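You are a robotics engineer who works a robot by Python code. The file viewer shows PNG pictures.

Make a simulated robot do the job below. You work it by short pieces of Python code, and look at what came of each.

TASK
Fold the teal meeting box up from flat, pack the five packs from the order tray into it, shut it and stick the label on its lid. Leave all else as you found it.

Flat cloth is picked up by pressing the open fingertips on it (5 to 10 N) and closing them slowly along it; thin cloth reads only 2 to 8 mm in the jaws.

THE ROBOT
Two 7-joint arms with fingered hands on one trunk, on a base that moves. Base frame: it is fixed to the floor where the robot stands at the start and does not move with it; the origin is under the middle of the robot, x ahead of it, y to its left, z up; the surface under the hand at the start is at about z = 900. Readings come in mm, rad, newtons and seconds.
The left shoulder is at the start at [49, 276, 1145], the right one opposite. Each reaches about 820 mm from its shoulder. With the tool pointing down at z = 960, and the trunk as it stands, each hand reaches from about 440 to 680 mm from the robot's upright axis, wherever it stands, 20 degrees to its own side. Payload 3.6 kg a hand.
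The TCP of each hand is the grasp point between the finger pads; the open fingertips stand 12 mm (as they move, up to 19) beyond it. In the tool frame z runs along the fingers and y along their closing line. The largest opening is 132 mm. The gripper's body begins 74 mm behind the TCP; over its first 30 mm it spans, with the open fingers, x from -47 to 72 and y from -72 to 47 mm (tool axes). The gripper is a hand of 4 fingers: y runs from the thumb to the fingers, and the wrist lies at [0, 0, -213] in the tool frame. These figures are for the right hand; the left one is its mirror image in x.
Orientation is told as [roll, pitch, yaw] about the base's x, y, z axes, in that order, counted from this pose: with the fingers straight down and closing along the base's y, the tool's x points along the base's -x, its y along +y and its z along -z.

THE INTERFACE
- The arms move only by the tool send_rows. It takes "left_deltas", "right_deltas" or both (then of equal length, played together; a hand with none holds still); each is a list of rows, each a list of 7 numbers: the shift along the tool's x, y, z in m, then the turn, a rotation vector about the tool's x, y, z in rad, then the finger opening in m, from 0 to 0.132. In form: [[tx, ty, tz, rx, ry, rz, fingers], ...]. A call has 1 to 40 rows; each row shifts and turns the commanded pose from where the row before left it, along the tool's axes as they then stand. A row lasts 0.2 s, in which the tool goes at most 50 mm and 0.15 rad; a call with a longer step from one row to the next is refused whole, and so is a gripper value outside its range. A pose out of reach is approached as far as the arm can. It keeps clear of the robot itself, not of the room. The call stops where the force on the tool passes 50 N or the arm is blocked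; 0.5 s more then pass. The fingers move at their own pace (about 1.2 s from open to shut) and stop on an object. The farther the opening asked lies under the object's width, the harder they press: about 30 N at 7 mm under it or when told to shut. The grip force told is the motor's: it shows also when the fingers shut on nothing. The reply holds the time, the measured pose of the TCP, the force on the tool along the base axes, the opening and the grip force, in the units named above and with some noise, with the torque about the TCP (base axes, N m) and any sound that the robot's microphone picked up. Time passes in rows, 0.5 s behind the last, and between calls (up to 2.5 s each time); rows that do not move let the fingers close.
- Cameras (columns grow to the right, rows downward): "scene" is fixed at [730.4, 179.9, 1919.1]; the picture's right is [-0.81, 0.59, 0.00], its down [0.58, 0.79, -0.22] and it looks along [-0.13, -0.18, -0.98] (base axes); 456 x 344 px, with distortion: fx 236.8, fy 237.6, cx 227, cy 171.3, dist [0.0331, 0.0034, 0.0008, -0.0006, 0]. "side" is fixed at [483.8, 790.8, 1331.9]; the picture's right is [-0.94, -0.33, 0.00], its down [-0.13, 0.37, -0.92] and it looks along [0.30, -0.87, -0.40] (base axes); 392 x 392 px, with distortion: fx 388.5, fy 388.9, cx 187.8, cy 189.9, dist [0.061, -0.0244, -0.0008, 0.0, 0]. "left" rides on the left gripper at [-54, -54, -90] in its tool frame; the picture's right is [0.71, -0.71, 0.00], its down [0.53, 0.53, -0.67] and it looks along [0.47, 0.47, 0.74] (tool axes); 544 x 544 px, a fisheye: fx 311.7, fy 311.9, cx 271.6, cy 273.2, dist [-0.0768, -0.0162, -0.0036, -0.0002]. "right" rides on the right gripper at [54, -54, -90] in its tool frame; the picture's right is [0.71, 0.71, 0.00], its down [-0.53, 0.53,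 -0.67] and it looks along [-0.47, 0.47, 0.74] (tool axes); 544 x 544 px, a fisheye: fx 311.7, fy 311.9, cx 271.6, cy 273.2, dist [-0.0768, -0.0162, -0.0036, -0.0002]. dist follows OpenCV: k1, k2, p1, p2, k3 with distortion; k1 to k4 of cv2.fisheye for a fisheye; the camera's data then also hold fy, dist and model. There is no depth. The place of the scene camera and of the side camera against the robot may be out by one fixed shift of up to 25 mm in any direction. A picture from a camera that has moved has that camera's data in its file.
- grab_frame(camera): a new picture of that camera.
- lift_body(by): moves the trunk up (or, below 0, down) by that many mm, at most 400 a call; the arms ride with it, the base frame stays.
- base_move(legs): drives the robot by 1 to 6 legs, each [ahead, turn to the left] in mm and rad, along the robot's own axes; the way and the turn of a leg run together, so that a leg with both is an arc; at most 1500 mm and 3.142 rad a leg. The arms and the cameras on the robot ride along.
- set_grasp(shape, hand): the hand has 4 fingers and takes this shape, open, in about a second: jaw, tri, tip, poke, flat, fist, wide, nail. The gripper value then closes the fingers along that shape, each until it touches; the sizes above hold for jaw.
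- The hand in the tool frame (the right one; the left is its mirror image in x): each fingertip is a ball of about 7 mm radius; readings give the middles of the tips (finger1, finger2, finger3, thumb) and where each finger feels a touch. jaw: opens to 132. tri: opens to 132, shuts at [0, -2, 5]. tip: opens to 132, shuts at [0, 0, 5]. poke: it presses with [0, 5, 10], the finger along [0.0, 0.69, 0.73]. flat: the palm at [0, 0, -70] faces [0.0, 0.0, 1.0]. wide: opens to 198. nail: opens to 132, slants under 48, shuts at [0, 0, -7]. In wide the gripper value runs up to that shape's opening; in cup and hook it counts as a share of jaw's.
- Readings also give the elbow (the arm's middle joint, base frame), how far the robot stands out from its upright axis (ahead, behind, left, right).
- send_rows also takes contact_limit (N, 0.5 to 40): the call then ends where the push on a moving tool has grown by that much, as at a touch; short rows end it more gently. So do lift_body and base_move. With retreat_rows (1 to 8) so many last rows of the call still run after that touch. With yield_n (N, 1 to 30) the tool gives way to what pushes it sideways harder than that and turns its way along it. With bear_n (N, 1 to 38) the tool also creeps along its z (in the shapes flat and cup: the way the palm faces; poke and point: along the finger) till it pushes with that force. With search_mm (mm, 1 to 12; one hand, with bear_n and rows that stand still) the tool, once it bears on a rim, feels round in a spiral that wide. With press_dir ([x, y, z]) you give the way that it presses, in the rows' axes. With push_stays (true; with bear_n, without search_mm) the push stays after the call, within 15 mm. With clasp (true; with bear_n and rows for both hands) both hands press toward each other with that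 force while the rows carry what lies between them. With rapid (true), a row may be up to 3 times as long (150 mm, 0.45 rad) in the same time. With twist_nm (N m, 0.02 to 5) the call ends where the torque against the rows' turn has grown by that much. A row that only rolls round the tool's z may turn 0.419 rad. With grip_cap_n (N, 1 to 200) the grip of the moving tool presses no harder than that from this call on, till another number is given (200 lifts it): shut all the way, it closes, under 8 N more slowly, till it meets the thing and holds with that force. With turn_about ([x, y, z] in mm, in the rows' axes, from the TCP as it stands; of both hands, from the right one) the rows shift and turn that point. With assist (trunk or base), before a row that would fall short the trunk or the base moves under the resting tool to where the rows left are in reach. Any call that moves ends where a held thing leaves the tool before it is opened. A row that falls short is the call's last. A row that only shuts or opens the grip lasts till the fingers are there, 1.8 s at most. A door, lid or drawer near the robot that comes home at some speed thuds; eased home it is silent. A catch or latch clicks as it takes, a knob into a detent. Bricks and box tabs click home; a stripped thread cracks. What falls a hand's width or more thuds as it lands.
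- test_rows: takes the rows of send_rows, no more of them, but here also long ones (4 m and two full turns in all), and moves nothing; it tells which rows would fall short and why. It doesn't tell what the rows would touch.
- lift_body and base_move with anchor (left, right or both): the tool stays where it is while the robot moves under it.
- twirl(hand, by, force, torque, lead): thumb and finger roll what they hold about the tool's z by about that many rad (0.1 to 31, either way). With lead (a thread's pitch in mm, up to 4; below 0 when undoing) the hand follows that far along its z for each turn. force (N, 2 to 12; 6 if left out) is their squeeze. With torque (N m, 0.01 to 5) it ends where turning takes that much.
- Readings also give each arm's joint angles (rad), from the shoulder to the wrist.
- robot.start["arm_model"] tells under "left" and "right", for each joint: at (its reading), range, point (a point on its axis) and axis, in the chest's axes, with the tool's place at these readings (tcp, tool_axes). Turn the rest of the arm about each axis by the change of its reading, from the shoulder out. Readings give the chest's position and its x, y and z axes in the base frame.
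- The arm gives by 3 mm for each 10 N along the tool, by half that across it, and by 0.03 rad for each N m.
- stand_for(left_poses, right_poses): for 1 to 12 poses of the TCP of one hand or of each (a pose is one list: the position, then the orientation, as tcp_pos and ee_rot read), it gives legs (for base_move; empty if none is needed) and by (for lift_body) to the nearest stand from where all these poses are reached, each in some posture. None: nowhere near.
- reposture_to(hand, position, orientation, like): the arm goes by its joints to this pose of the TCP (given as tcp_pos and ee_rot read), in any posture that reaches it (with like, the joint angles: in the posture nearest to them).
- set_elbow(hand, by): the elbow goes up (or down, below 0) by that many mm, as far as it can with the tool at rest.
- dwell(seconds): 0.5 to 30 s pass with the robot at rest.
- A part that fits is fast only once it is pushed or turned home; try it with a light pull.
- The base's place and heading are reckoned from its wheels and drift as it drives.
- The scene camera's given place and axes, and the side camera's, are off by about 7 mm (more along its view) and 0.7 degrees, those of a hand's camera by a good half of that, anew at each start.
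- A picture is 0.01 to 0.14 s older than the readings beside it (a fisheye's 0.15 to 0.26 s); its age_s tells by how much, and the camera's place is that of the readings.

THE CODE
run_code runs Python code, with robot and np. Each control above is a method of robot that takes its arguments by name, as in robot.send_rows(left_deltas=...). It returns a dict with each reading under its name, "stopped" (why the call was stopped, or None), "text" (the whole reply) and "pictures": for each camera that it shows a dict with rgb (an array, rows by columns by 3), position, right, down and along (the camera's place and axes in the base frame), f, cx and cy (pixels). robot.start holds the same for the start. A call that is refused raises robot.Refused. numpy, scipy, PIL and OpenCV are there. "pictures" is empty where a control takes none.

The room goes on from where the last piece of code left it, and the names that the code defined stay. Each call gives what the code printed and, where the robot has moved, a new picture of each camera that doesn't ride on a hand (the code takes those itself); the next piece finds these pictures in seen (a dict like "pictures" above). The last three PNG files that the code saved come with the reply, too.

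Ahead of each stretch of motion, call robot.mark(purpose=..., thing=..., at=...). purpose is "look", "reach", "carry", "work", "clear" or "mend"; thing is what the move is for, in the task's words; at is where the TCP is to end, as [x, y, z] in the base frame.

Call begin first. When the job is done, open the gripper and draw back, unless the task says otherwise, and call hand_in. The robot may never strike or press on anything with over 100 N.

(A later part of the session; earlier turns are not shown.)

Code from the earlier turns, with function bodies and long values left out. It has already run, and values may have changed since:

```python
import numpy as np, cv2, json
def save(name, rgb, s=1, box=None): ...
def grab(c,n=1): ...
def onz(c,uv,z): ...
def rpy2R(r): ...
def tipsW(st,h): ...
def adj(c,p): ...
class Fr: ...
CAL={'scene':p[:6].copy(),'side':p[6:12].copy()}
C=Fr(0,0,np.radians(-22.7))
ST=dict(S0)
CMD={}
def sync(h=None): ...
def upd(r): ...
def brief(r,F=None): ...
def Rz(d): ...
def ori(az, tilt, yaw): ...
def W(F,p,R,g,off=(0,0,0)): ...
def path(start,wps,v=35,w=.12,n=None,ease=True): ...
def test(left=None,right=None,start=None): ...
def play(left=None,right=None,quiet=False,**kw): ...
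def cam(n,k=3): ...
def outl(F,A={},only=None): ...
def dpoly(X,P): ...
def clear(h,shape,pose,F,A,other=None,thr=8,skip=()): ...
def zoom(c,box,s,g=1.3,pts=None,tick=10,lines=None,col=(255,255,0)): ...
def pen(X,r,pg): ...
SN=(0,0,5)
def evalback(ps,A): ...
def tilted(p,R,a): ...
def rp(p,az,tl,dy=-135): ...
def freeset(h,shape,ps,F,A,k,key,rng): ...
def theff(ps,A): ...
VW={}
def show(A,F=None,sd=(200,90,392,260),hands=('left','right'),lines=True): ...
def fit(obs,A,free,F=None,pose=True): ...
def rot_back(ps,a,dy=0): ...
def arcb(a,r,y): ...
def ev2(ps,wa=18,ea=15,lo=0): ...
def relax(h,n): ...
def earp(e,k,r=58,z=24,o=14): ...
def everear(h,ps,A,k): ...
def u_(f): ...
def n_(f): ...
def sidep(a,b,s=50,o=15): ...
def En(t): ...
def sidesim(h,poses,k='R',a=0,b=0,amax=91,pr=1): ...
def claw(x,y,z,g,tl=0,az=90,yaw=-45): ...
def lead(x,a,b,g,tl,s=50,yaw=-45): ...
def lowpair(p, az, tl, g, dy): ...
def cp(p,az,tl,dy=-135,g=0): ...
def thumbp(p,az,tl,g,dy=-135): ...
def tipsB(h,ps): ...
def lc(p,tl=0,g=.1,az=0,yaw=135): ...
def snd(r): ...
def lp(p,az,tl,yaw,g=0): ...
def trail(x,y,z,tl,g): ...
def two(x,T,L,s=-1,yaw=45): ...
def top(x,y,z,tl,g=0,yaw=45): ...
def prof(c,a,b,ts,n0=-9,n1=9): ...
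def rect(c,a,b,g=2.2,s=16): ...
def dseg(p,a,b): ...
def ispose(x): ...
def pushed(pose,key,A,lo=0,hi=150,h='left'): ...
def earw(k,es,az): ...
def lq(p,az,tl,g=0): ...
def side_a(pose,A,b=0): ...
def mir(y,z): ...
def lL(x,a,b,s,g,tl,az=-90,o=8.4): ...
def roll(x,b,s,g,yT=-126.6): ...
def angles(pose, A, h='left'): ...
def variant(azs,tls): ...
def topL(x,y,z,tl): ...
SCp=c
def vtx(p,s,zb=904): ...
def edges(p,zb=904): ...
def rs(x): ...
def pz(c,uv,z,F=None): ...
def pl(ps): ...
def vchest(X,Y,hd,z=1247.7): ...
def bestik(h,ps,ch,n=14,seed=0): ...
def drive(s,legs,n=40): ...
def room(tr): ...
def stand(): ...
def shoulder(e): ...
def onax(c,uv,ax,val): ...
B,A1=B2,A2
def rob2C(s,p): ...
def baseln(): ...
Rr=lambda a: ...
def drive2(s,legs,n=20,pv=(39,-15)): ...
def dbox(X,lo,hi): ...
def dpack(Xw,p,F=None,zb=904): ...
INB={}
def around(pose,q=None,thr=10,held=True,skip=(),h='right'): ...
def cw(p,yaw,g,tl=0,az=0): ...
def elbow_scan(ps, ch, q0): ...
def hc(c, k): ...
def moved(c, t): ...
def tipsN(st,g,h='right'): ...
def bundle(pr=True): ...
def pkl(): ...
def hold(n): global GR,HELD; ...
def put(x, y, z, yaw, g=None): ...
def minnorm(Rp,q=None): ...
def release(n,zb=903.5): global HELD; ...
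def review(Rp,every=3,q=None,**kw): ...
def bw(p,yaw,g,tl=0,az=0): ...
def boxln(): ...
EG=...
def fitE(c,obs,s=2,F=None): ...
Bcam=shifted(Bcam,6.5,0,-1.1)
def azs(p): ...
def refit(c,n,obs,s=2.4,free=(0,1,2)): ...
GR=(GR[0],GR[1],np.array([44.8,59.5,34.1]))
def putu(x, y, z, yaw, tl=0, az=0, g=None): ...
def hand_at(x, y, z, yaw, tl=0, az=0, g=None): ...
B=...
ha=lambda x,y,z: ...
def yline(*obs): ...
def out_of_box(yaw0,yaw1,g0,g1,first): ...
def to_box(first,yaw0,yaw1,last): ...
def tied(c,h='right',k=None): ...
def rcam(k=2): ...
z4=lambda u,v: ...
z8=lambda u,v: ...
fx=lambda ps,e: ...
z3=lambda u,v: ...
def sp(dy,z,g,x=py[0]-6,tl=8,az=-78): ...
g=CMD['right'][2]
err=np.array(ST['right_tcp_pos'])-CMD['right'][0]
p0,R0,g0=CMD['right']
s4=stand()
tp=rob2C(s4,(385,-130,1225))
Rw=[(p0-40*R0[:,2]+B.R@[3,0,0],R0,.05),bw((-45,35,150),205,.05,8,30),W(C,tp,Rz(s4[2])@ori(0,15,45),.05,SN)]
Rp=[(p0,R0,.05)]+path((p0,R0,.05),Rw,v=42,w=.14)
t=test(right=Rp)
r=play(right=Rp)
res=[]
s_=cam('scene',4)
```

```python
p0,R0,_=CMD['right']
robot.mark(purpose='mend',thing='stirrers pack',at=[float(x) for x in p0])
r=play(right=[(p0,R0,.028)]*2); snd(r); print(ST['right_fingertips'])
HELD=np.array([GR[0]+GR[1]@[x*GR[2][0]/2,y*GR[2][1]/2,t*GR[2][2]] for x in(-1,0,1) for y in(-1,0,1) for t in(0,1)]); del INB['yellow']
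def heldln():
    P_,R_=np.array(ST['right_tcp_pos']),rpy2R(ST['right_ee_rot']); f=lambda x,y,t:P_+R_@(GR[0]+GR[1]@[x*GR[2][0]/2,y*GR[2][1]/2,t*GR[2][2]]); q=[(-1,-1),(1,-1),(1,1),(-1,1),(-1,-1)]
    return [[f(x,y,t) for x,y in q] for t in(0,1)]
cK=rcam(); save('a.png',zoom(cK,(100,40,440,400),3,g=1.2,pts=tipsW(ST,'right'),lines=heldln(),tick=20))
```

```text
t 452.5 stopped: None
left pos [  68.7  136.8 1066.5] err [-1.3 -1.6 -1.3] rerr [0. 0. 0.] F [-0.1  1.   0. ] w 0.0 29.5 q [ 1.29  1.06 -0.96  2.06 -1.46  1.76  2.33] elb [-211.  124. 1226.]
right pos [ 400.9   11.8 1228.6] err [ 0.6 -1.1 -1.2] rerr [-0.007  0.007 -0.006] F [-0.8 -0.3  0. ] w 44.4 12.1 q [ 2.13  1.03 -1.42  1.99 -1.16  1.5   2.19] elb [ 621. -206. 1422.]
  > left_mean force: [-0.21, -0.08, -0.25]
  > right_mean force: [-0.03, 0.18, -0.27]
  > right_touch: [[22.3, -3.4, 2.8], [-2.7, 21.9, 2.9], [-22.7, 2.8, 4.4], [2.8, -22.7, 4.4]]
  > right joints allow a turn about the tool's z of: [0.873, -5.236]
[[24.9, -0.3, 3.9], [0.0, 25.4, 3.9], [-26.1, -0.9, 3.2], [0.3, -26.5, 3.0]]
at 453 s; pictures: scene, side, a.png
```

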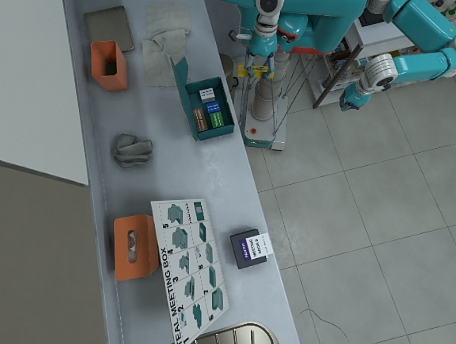

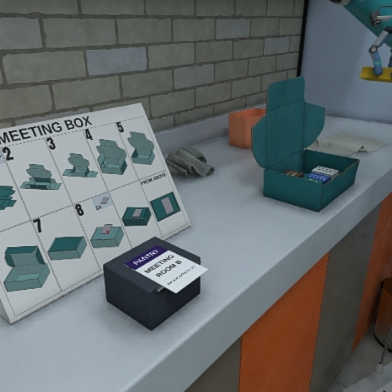

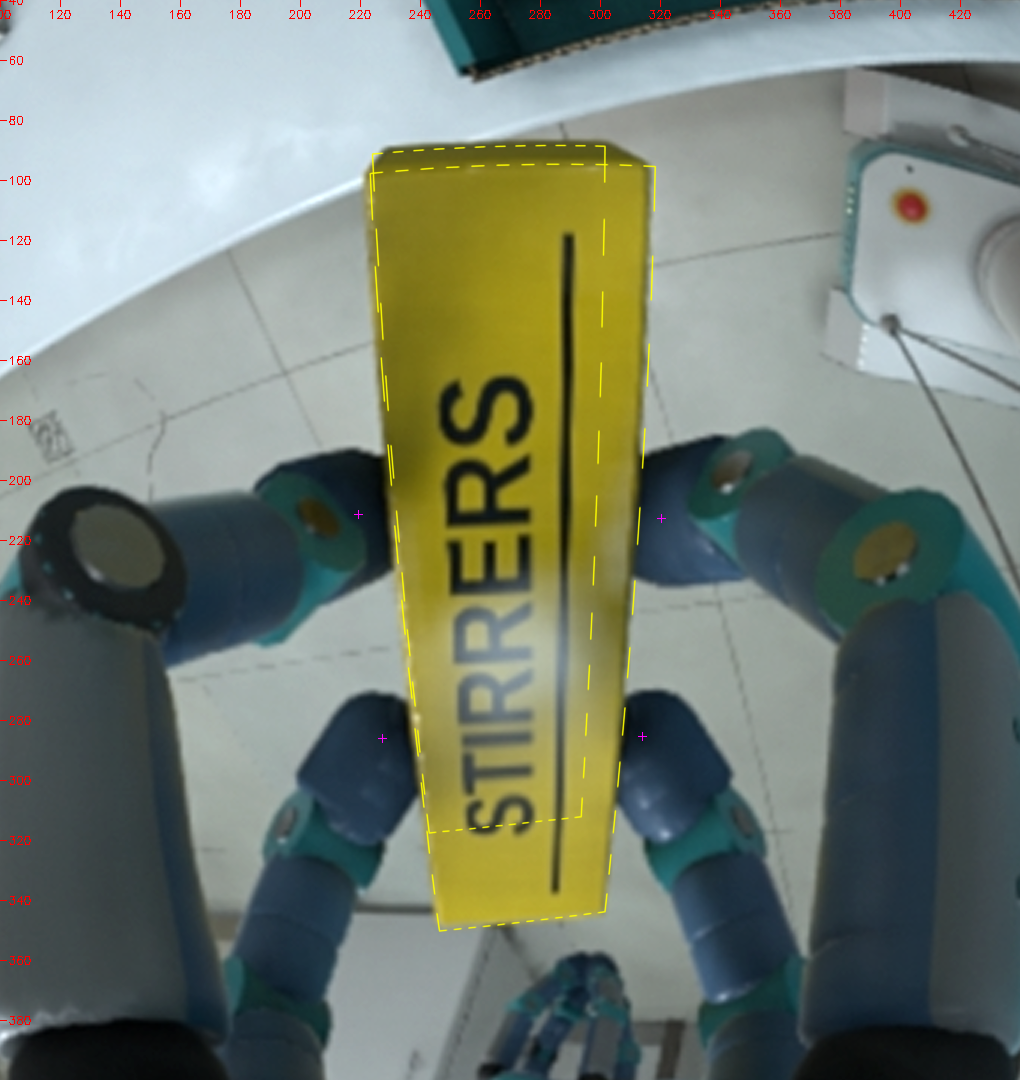

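```python
robot.mark(purpose='carry',thing='stirrers pack',at=[float(x) for x in C.w(rob2C((185,-47,1.5),(385,-130,1230)))])
r=upd(robot.base_move(legs=[[40,float(np.radians(30))],[130,0]])); sync(); print(r['stopped'],r['time_s']); snd(r); s5=stand(); print(s5,room(np.array([s5])),drive2(s4,[(40,30),(130,0)])[-1])
for pv in((39,-15),(30,-50),(20,-50)):
    tr=drive2(s5,[(0,1.5-s5[2])],pv=pv); print(pv,tr[-1].round(),room(tr).round())
print(ST['right_grip_width'],ST['right_grasp_force'],CMD['right'][2])
```

```text
None 455.9
(np.float64(141.93300006031816), np.float64(-138.9939332988233), np.float64(100.73685169681814)) [ 77.006 253.099 312.773] [ 150.316 -112.099  100.084]
(39, -15) [110. -84.   1.] [ 38. 196. 248.]
(30, -50) [154. -51.   1.] [ 18. 209. 268.]
(20, -50) [166. -61.   1.] [  8. 208. 266.]
43.8 11.7 0.028
at 456 s; pictures: scene, side
```

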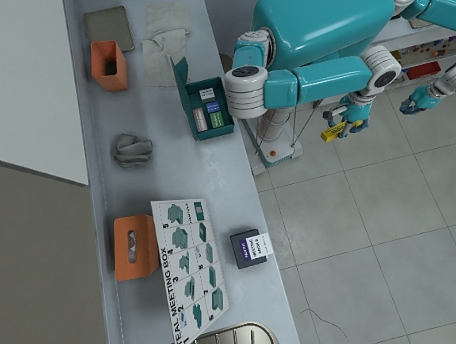

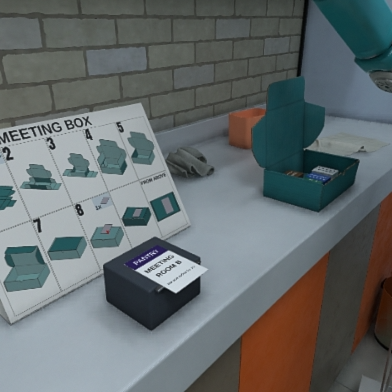

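```python
r=upd(robot.base_move(legs=[[35,0],[0,float(np.radians(1.5-s5[2]))]])); sync(); print(r['stopped'],r['time_s']); snd(r); s6=stand(); print(s6,room(np.array([s6])))
brief(r)
save('a.png',zoom(rcam(2),(0,0,544,544),2,g=1.3,lines=boxln()+baseln()+[[C.w([484,y,95]) for y in(-800,-400,0,400)]],tick=50))
```

```text
None 461.7
(np.float64(136.41265902580113), np.float64(-30.955394643107333), np.float64(-1.9944809701384807)) [ 88.014 348.409 437.839]
t 461.7 stopped: None
left pos [ 527.3  176.3 1067.6] err [0. 0. 0.] rerr [0. 0. 0.] F [ 0.6 -1.2  0.3] w 0.0 29.7 q [ 1.29  1.05 -0.96  2.07 -1.47  1.76  2.33] elb [ 430.  441. 1227.]
right pos [ 508.7 -177.8 1229.3] err [0. 0. 0.] rerr [0. 0. 0.] F [-1.5 -1.  -0.4] w 43.6 12.2 q [ 2.13  1.04 -1.42  2.   -1.16  1.5   2.19] elb [ 371. -451. 1423.]
  > right_touch: [[22.1, -2.5, 3.4], [-3.0, 22.3, 2.8], [-22.9, 3.6, 4.6], [2.3, -22.9, 4.0]]
at 462 s; pictures: scene, side, a.png
```

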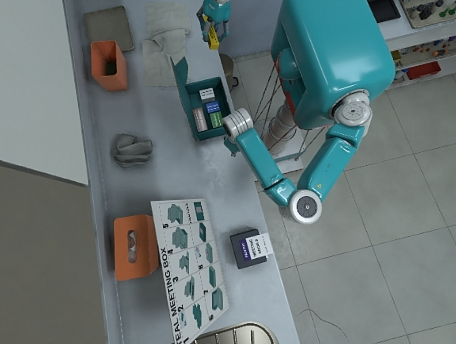

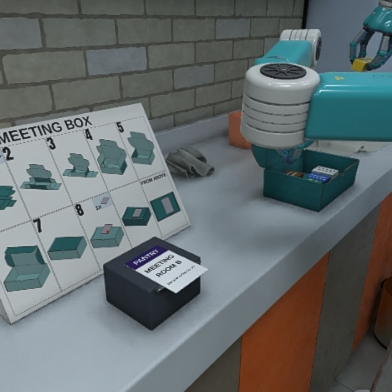

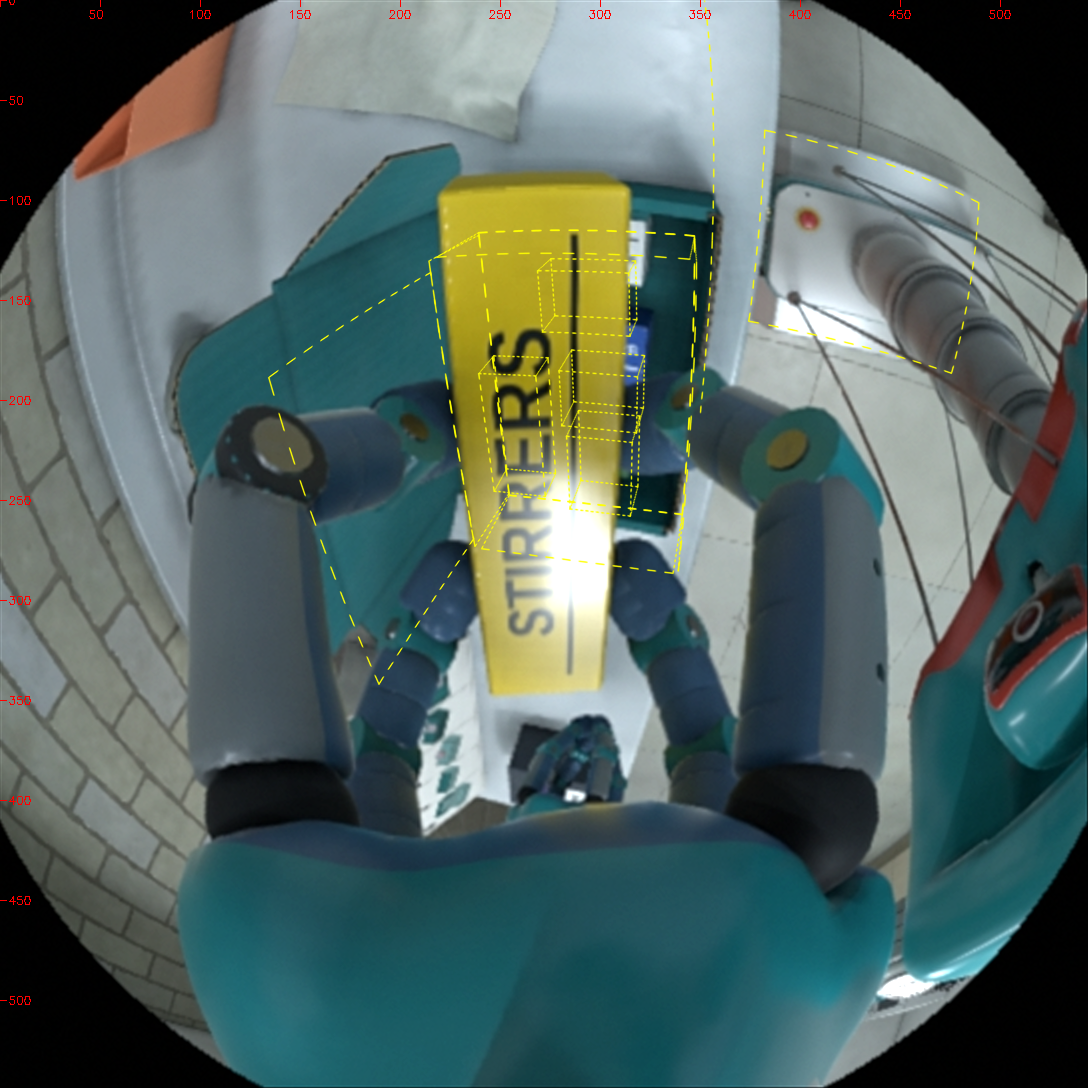

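```python
cR=rcam(3); s_=cam('scene',5); d_=cam('side',5)
T_=np.r_[tipsW(ST,'left'),tipsW(ST,'right')]
save('a.png',np.hstack([zoom(s_,(170,0,260,165),6,g=1.3,pts=T_,lines=outl(Bcam,A1,only=('outL','outR'))),zoom(d_,(220,20,392,218),5,g=1.4,pts=T_,lines=outl(Bcam,A1,only=('outL','outR')))]))
save('b.png',zoom(cR,(70,40,400,300),3.6,g=1.6))
```

```text
at 462 s; pictures: a.png, b.png
```

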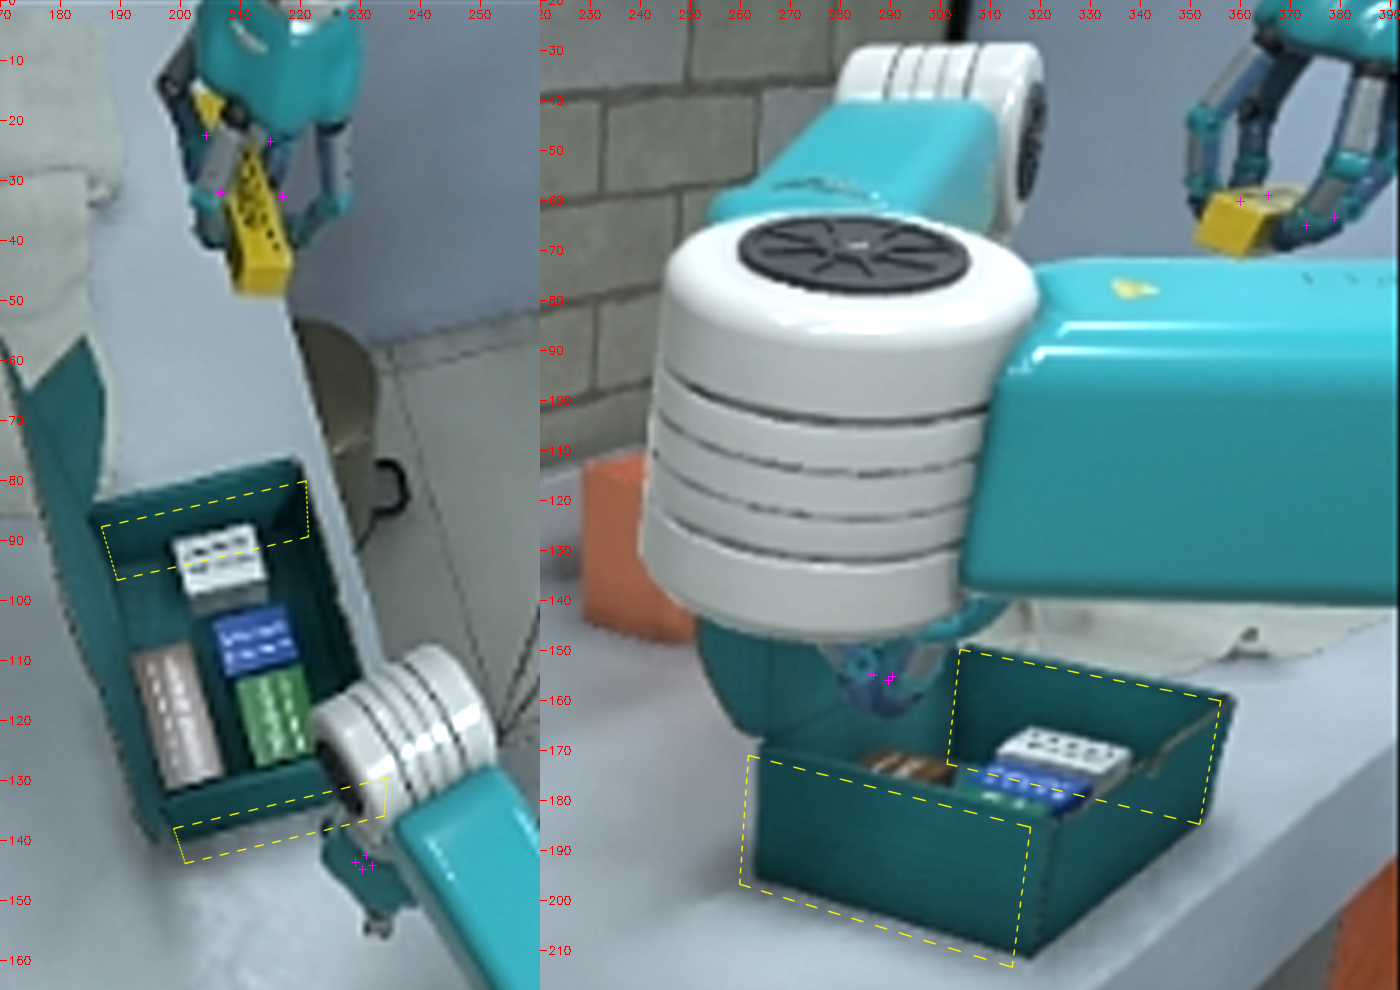

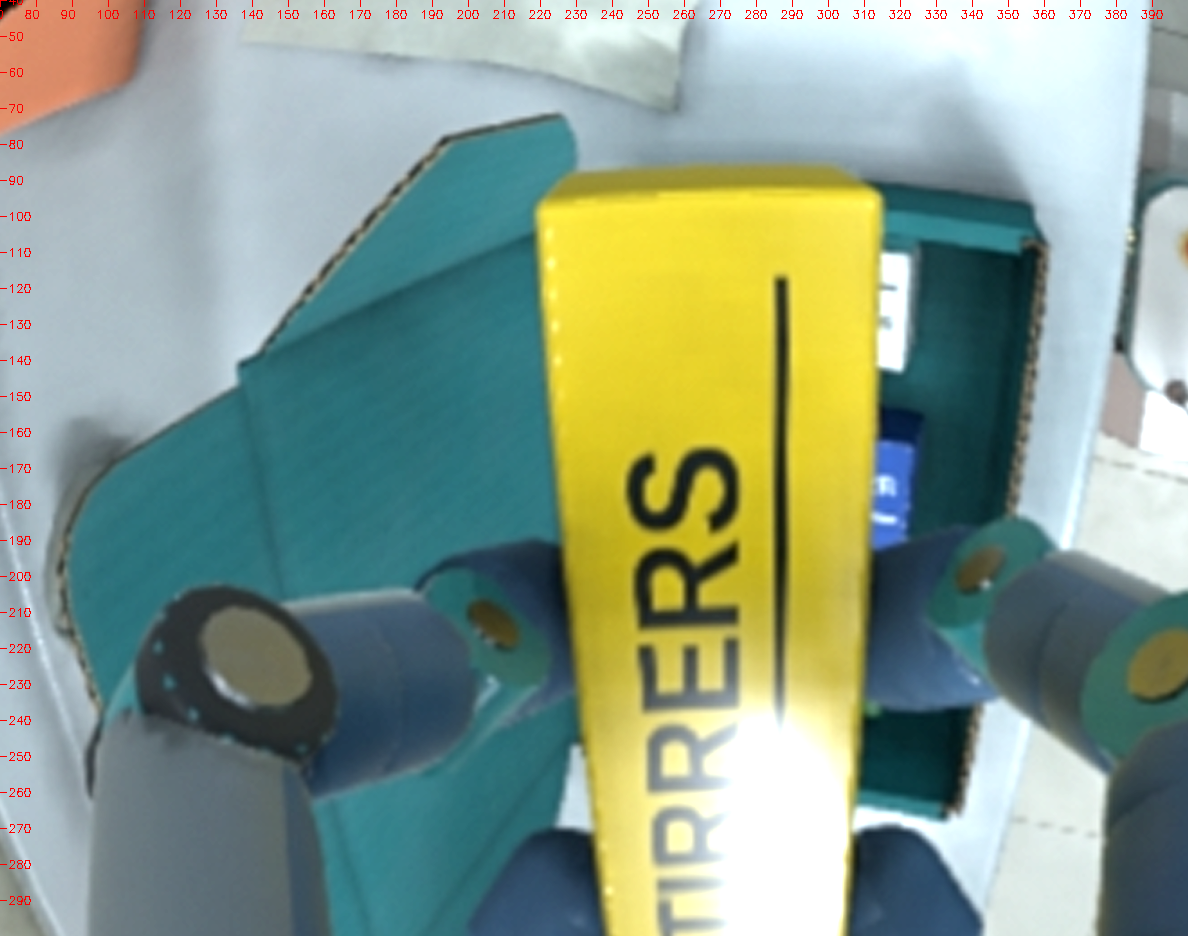

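```python
VW['s']=(s_,170,0,6,0); VW['d']=(d_,220,20,5,540); VW['r']=(cR,70,40,3.6,0)
Bc,Ac=fit([('d',757,877,'floor',2),('d',1030,956,'floor',3),('d',1236,698,'outR',3),('d',1209,812,'floor',0),('d',1055,818,'outL',3),('s',300,459,'outR',3),('s',92,512,'outR',2),('s',85,338,'wR',4),('s',155,845,'wL',3)][:8],A1,[],F=Bcam)
Br,Ar=fit([('r',1040,245,'front',0),('r',952,812,'front',3),('r',1033,204,'floor',0),('r',238,362,'lid',1),('r',443,139,'wR',4),('r',562,114,'wR',3),('r',1015,500,'front',(0,3)),('r',72,520,'tuck',(1,2))][:7],A1,['lid','wR','front'],F=B)
def compose(Fa,Fb):
    # rigid map that takes frame Fa onto frame Fb
    Rr=Rz(np.degrees(Fb.a-Fa.a)); return Rr,Fb.o-Rr@Fa.o
Rd,td=compose(Bc,Br); td[2]=0; print(np.degrees(Br.a-Bc.a),C.l(Rd@C.w([136,-31,0])+td))
def drifted(c):
    c=dict(c); c['position']=Rd@c['position']+td
    for n in('right','down','along'): c[n]=Rd@np.array(c[n])
    return c
save('a.png',np.hstack([zoom(drifted(s_),(170,0,260,165),6,g=1.3,pts=T_,lines=outl(Br,Ar,only=('outL','outR','wR','lid'))),zoom(drifted(d_),(220,20,392,218),5,g=1.4,pts=T_,lines=outl(Br,Ar,only=('outL','outR','wL')))]))
save('b.png',zoom(cR,(70,40,400,300),3.6,g=1.6,lines=outl(Br,Ar,only=('outL','outR','wR','lid','tuck','front'))+[[Rd@C.w([454,y,900])+td for y in(-300,0,300)]]))
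```

```text
shift [ -0.9 -15.1   1.2] {} C [564.  -41.7 902. ] 1.5
res [[0.5, 0.2], [1.3, 0.3], [-3.0, -2.3], [-0.5, 1.0], [-0.8, 0.1], [-1.1, 1.0], [1.5, -0.8], [1.2, -1.0]]
shift [ -3.4 -38.2  -4.9] {'lid': -0.1, 'wR': 43.5, 'front': 87.6} C [564.8 -85.5 902. ] -3.4
res [[0.2, -1.3], [1.3, 3.9], [-0.2, 1.2], [-0.9, -0.5], [0.5, -0.7], [0.1, -0.1], [-1.8, 0.0]]
-4.889296868780744 [139.307 -38.311   0.   ]
at 462 s; pictures: a.png, b.png
```

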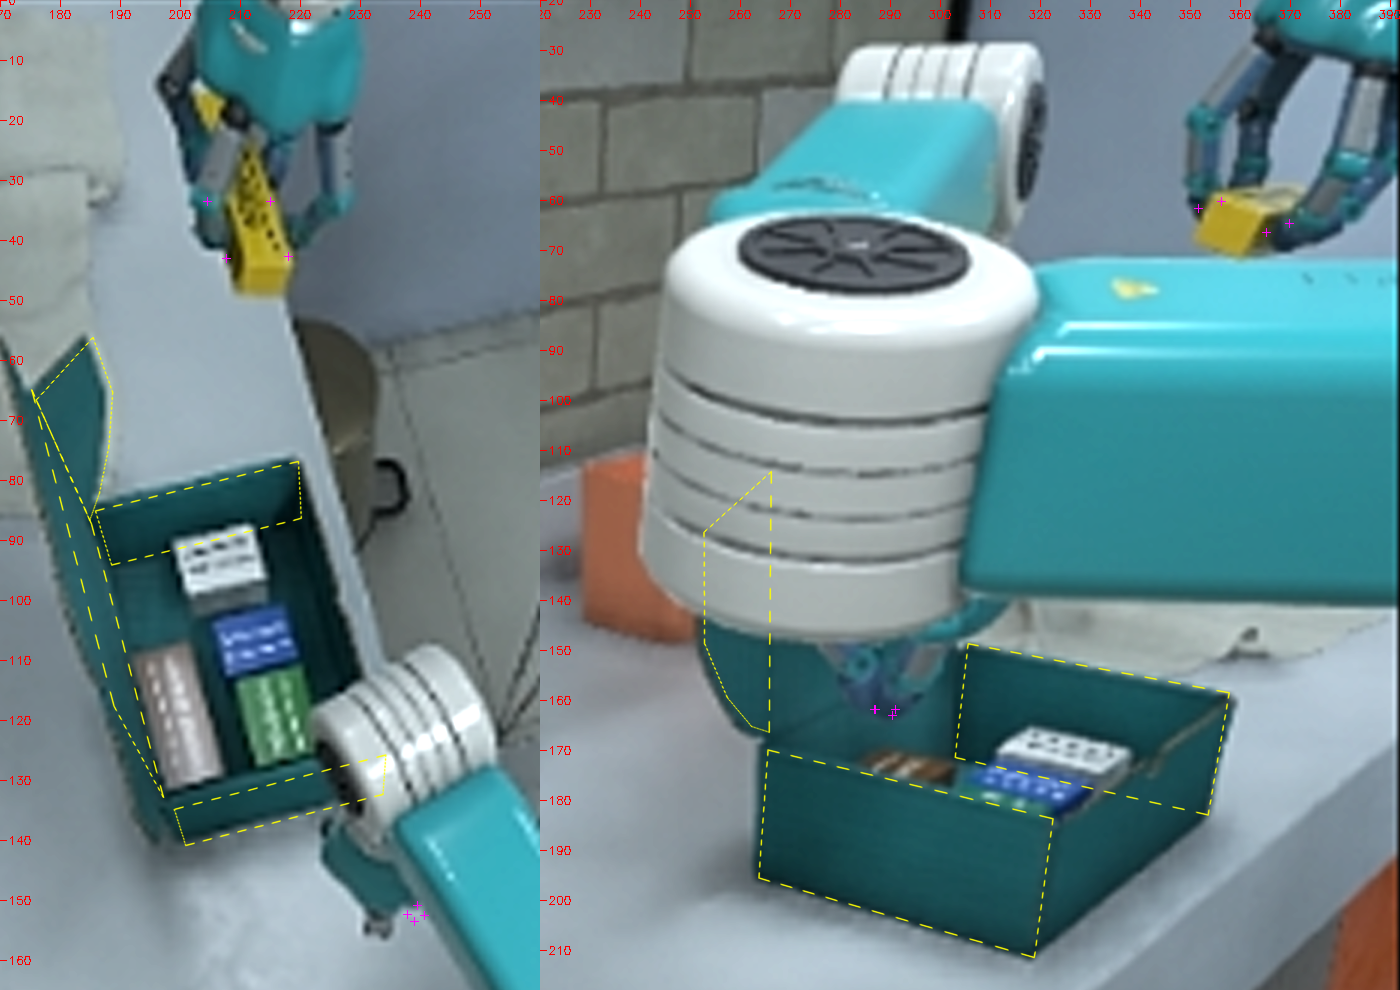

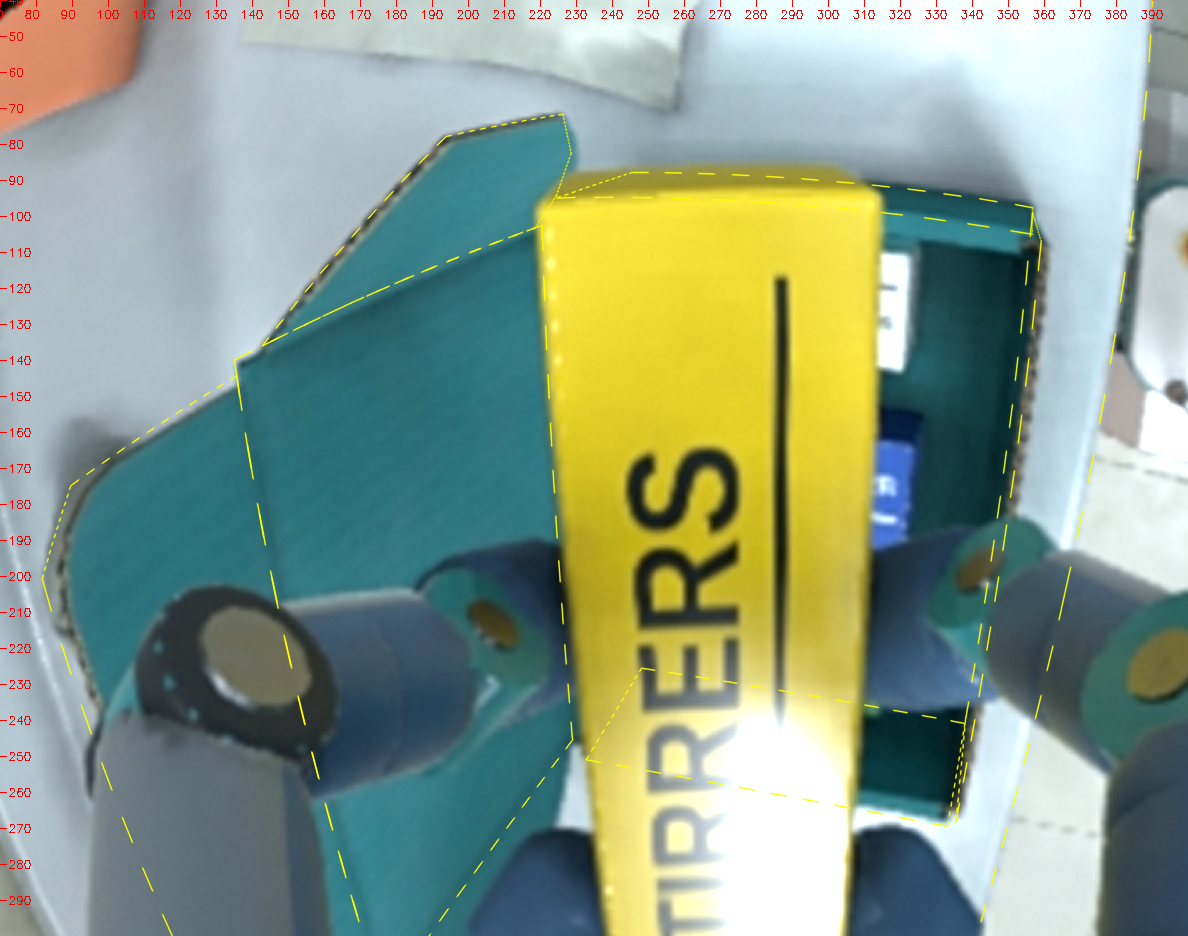

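```python
C0=C; B=Fr(*C.w([564.5,-81,0])[:2],C.a+np.radians(-2.8),902)
def setdrift():
    global Rd,td,C
    Rd,td=compose(Bc,B); td[2]=0; o=Rd@C0.o+td; C=Fr(o[0],o[1],C0.a+B.a-Bc.a,C0.o[2])
setdrift()
def cam(n,k=3):
    c=grab(n,k)
    return drifted(adj(c,CAL[n])) if n in CAL else c
A1={**A1,'lid':-1,'wR':42}
print(stand(),C.l(B.o))
Rw=[putu(-35,-20,230,45,8,0),putu(-15,29,120,45,0,0)]
Rp=path(CMD['right'],Rw,v=40,w=.12); review(Rp,3); t=test(right=Rp)
print([clear('right','jaw',p,B,A1,other=('left','jaw',CMD['left'])) for p in Rp[-3:]])
if 'every row' in t['text']:
    robot.mark(purpose='mend',thing='stirrers pack (lay it back into the box)',at=[float(x) for x in putu(-15,31,42,45)[0]])
    r=play(right=Rp); snd(r)
    cR=rcam(3); save('a.png',zoom(cR,(0,0,544,480),2.2,g=1.6,lines=boxln(),tick=20))
```

```text
(np.float64(133.35816676158692), np.float64(-24.048835873115543), np.float64(2.3228977885152644)) [563.998 -41.725 902.   ]
0 [ 516. -128. 1220.] [ 2.1  1.  -1.4  2.  -1.2  1.5  2.2] m 0.52 j6 e0 sw 378 elb [ 406. -413. 1423.] 
3 [ 526.  -54. 1148.] [ 2.1  0.7 -1.5  1.8 -1.2  1.4  2.3] m 0.63 j6 e0 sw 416 elb [ 448. -337. 1398.] 
6 [ 543.  -11. 1054.] [ 1.9  0.5 -1.6  1.6 -1.2  1.3  2.2] m 0.73 j6 e0 sw 459 elb [ 478. -284. 1340.] 
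7 [ 546.   -8. 1043.] [ 1.9  0.5 -1.6  1.6 -1.2  1.3  2.2] m 0.74 j6 e0 sw 464 elb [ 480. -280. 1333.] 
TEST 8 every row is in reach
right fingertips at the last pose, as now bent (base frame): [[467.0, -263.0, 1039.0], [483.0, -231.0, 1038.0], [515.0, -246.0, 1038.0], [500.0, -279.0, 1038.0]]
[{}, {}, {}]
t 464.6 stopped: None
left pos [ 508.7  214.7 1067.2] err [ 1.1  2.6 -0.4] rerr [-0.005 -0.002 -0.002] F [-1.3 -1.4 -0.1] w 0.0 30.6 q [ 1.28  1.06 -0.95  2.07 -1.47  1.76  2.33] elb [ 391.  470. 1230.]
right pos [ 547.6   -5.6 1043.8] err [1.9 2.9 1.2] rerr [ 0.001  0.001 -0.004] F [0.2 0.1 0.3] w 43.3 11.7 q [ 1.85  0.48 -1.57  1.58 -1.26  1.32  2.21] elb [ 484. -283. 1321.]
  > right_touch: [[22.0, -2.3, 2.6], [-3.0, 22.3, 3.6], [-23.1, 2.5, 5.6], [3.7, -23.6, 3.8]]
  > right joints allow a turn about the tool's z of: [1.396, -5.236]
at 465 s; pictures: scene, side, a.png
```

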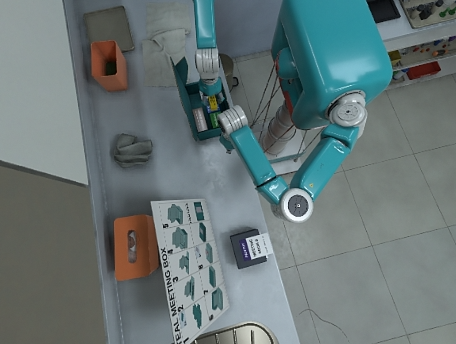

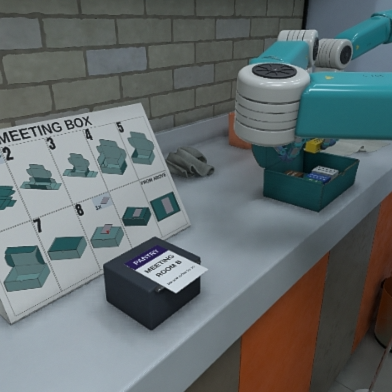

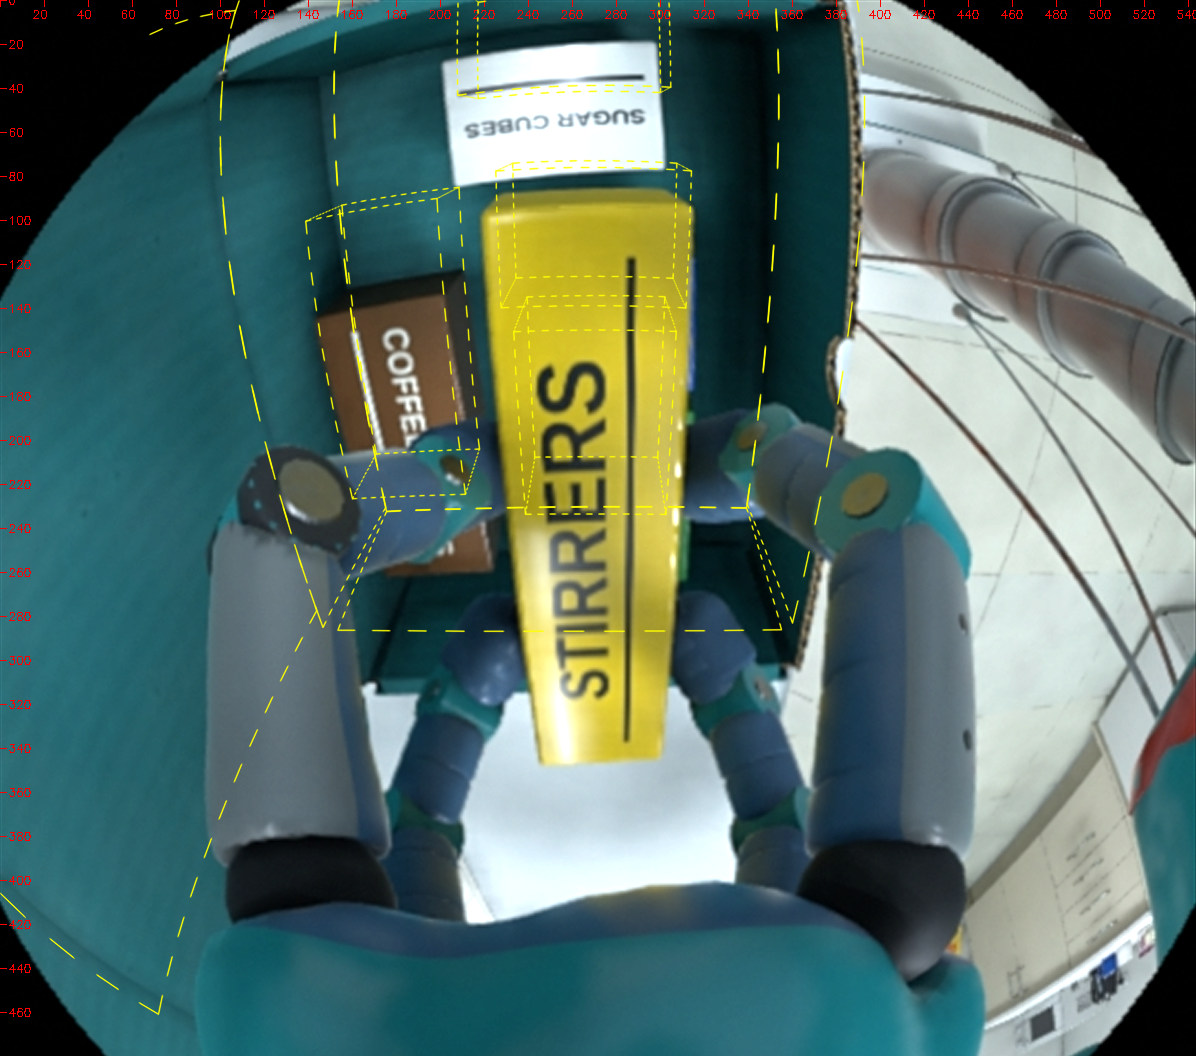

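```python
print(ST['robot x, y, heading'],ST['chest axes'])
EG['tfc']=([-77.5,-110,72],[-77.5,110,72]); EG['hin']=([78,-110,72],[78,110,72])
Bn=fitE(cR,[('tfc',843,10),('tfc',853,250),('tfc',800,665),('tlo',385,693),('tlo',770,691),('fb',325,150),('fb',320,90),('fr',322,78),('ff',768,200)],s=2.2)
print('sugar',Bn.l(onz(cR,np.array([(443,63),(655,42),(665,168),(456,186)])/2.2,937.6)).round(1)[:,:2].tolist())
print('coffee',Bn.l(onz(cR,np.array([(318,318),(441,292),(492,571),(387,576)])/2.2,936.6)).round(1)[:,:2].tolist())
B=Bn; setdrift(); print(C0.l(B.o),np.degrees(B.a-C0.a),stand())
T_=np.r_[tipsW(ST,'left'),tipsW(ST,'right')]
save('a.png',zoom(cR,(0,0,544,480),2.2,g=1.6,lines=boxln(),tick=20))
save('b.png',np.hstack([zoom(cam('scene',4),(170,30,260,165),6,g=1.3,pts=T_,lines=outl(B,A1,only=('outL','outR','wR','lid'))),zoom(cam('side',4),(220,56,392,218),5,g=1.4,pts=T_,lines=outl(B,A1,only=('outL','outR','wL')))]))
```

```text
[114.0, -81.1, -0.431] [[0.9091, -0.4163, -0.0134], [0.4164, 0.9092, -0.0001], [0.0122, -0.0054, 0.9999]]
shift [-1.7 29.8  3.7] res [-3.2 -1.6 -0.5  3.1 -2.   1.6  1.3 -0.1  0.8]
sugar [[23.3, -95.7], [-36.2, -95.7], [-36.1, -51.4], [23.4, -51.6]]
coffee [[74.9, -16.6], [32.7, -17.4], [33.3, 92.0], [75.9, 91.1]]
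[564.222 -51.123 902.   ] 0.9253483257920514 (np.float64(136.05508588190295), np.float64(-25.847203517266532), np.float64(-1.402450537276788))
at 465 s; pictures: a.png, b.png
```

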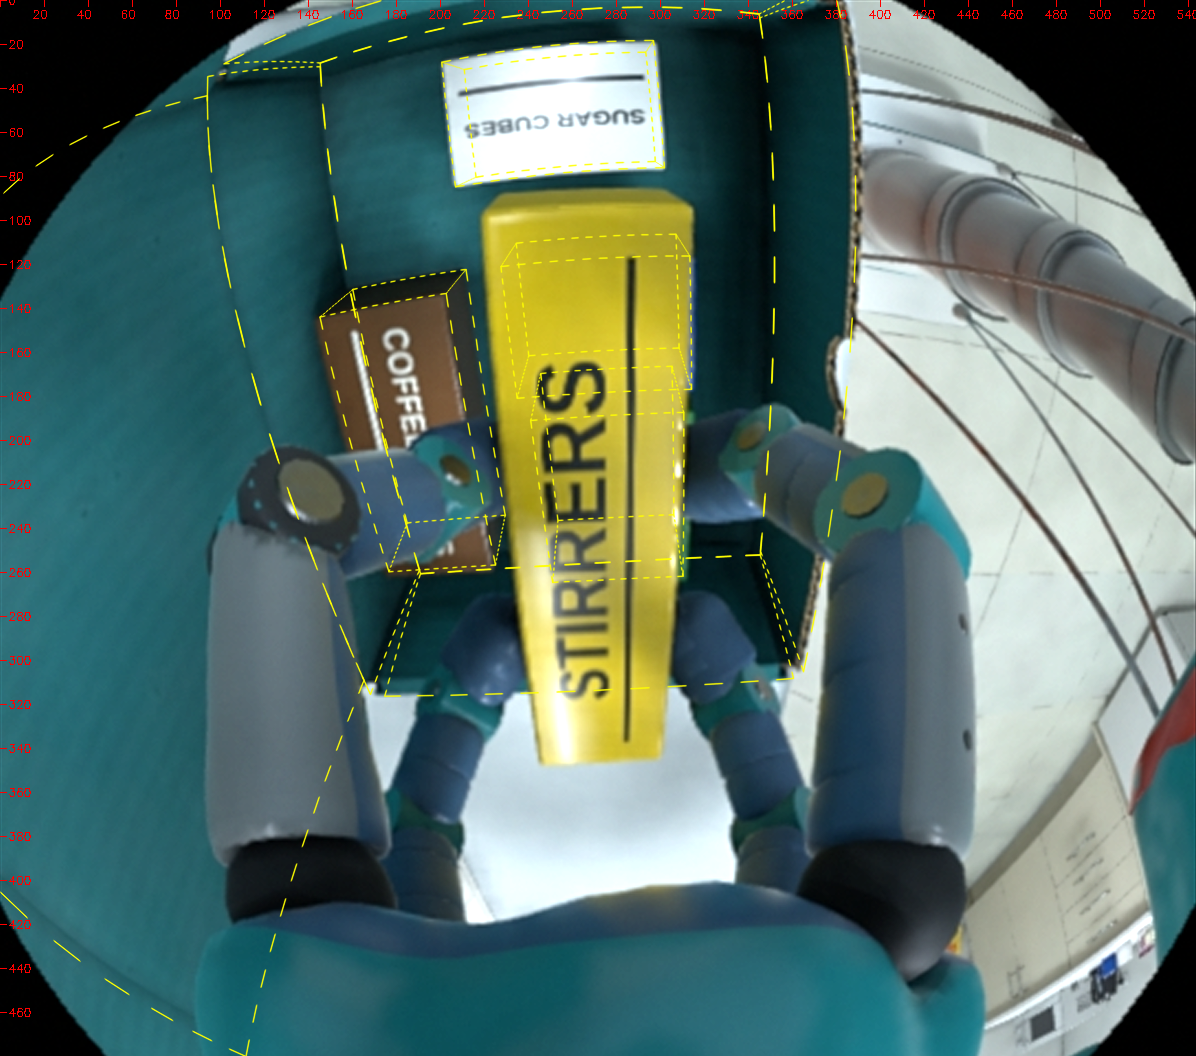

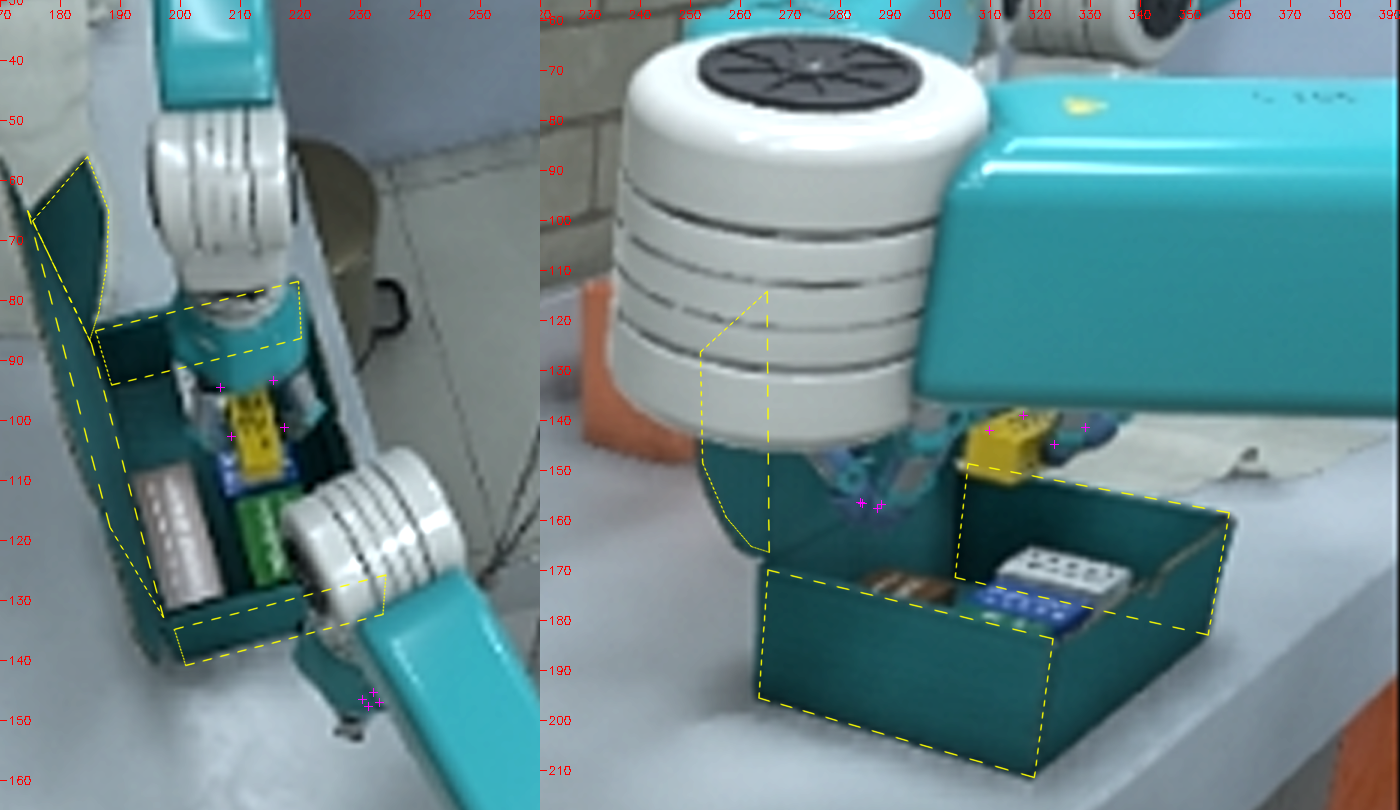

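```python
err=np.array(ST['right_tcp_pos'])-CMD['right'][0]
Rp=path(CMD['right'],[fx(putu(-15,30,85,45),err*.6),fx(putu(-15,31,42,45),err*.6)],v=20)
r=play(right=Rp+[Rp[-1]]); snd(r); release('yellow',943.3)
p0,R0,g0=CMD['right']
robot.mark(purpose='clear',thing='stirrers pack',at=[float(x) for x in p0+[0,0,40]])
r=play(right=[(p0,R0,.066),(p0+[0,0,10],R0,.066)]); snd(r)
save('a.png',zoom(rcam(2),(0,0,544,480),2,g=1.6,lines=boxln(),tick=20))
```

```text
t 466.4 stopped: None
left pos [ 526.   187.6 1066.9] err [ 1.3  2.3 -0.7] rerr [-0.004 -0.    -0.002] F [ 0.4 -0.8 -0.1] w 0.0 30.1 q [ 1.28  1.06 -0.95  2.07 -1.47  1.75  2.33] elb [ 425.  448. 1228.]
right pos [546.3  -7.2 963.2] err [ 1.9  1.  -0.7] rerr [-0.     0.006 -0.004] F [0.7 0.5 1.3] w 43.2 11.5 q [ 1.74  0.32 -1.65  1.49 -1.36  1.22  2.19] elb [ 482. -272. 1273.]
  > right_touch: [[21.3, -2.5, 3.2], [-2.5, 22.0, 2.7], [-23.2, 3.4, 5.0], [3.1, -23.0, 4.4]]
  > right joints allow a turn about the tool's z of: [0.873, -5.236]
yellow [-14.4  30.3 -89.8 112.8  27.2  21.6  41.3] bottom 43.6
t 468.2 stopped: None
left pos [ 526.   187.6 1066.9] err [ 1.3  2.3 -0.7] rerr [-0.004 -0.    -0.002] F [-1.2 -0.1 -0.4] w 0.0 30.2 q [ 1.28  1.06 -0.95  2.07 -1.47  1.76  2.33] elb [ 425.  448. 1228.]
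right pos [546.9  -6.2 971.7] err [ 2.5  2.  -2.2] rerr [-0.002  0.004 -0.004] F [ 0.2 -0.2  0.4] w 65.7 0.0 q [ 1.76  0.33 -1.64  1.5  -1.35  1.23  2.19] elb [ 480. -275. 1280.]
  > right joints allow a turn about the tool's z of: [0.873, -5.061]
at 468 s; pictures: scene, side, a.png
```

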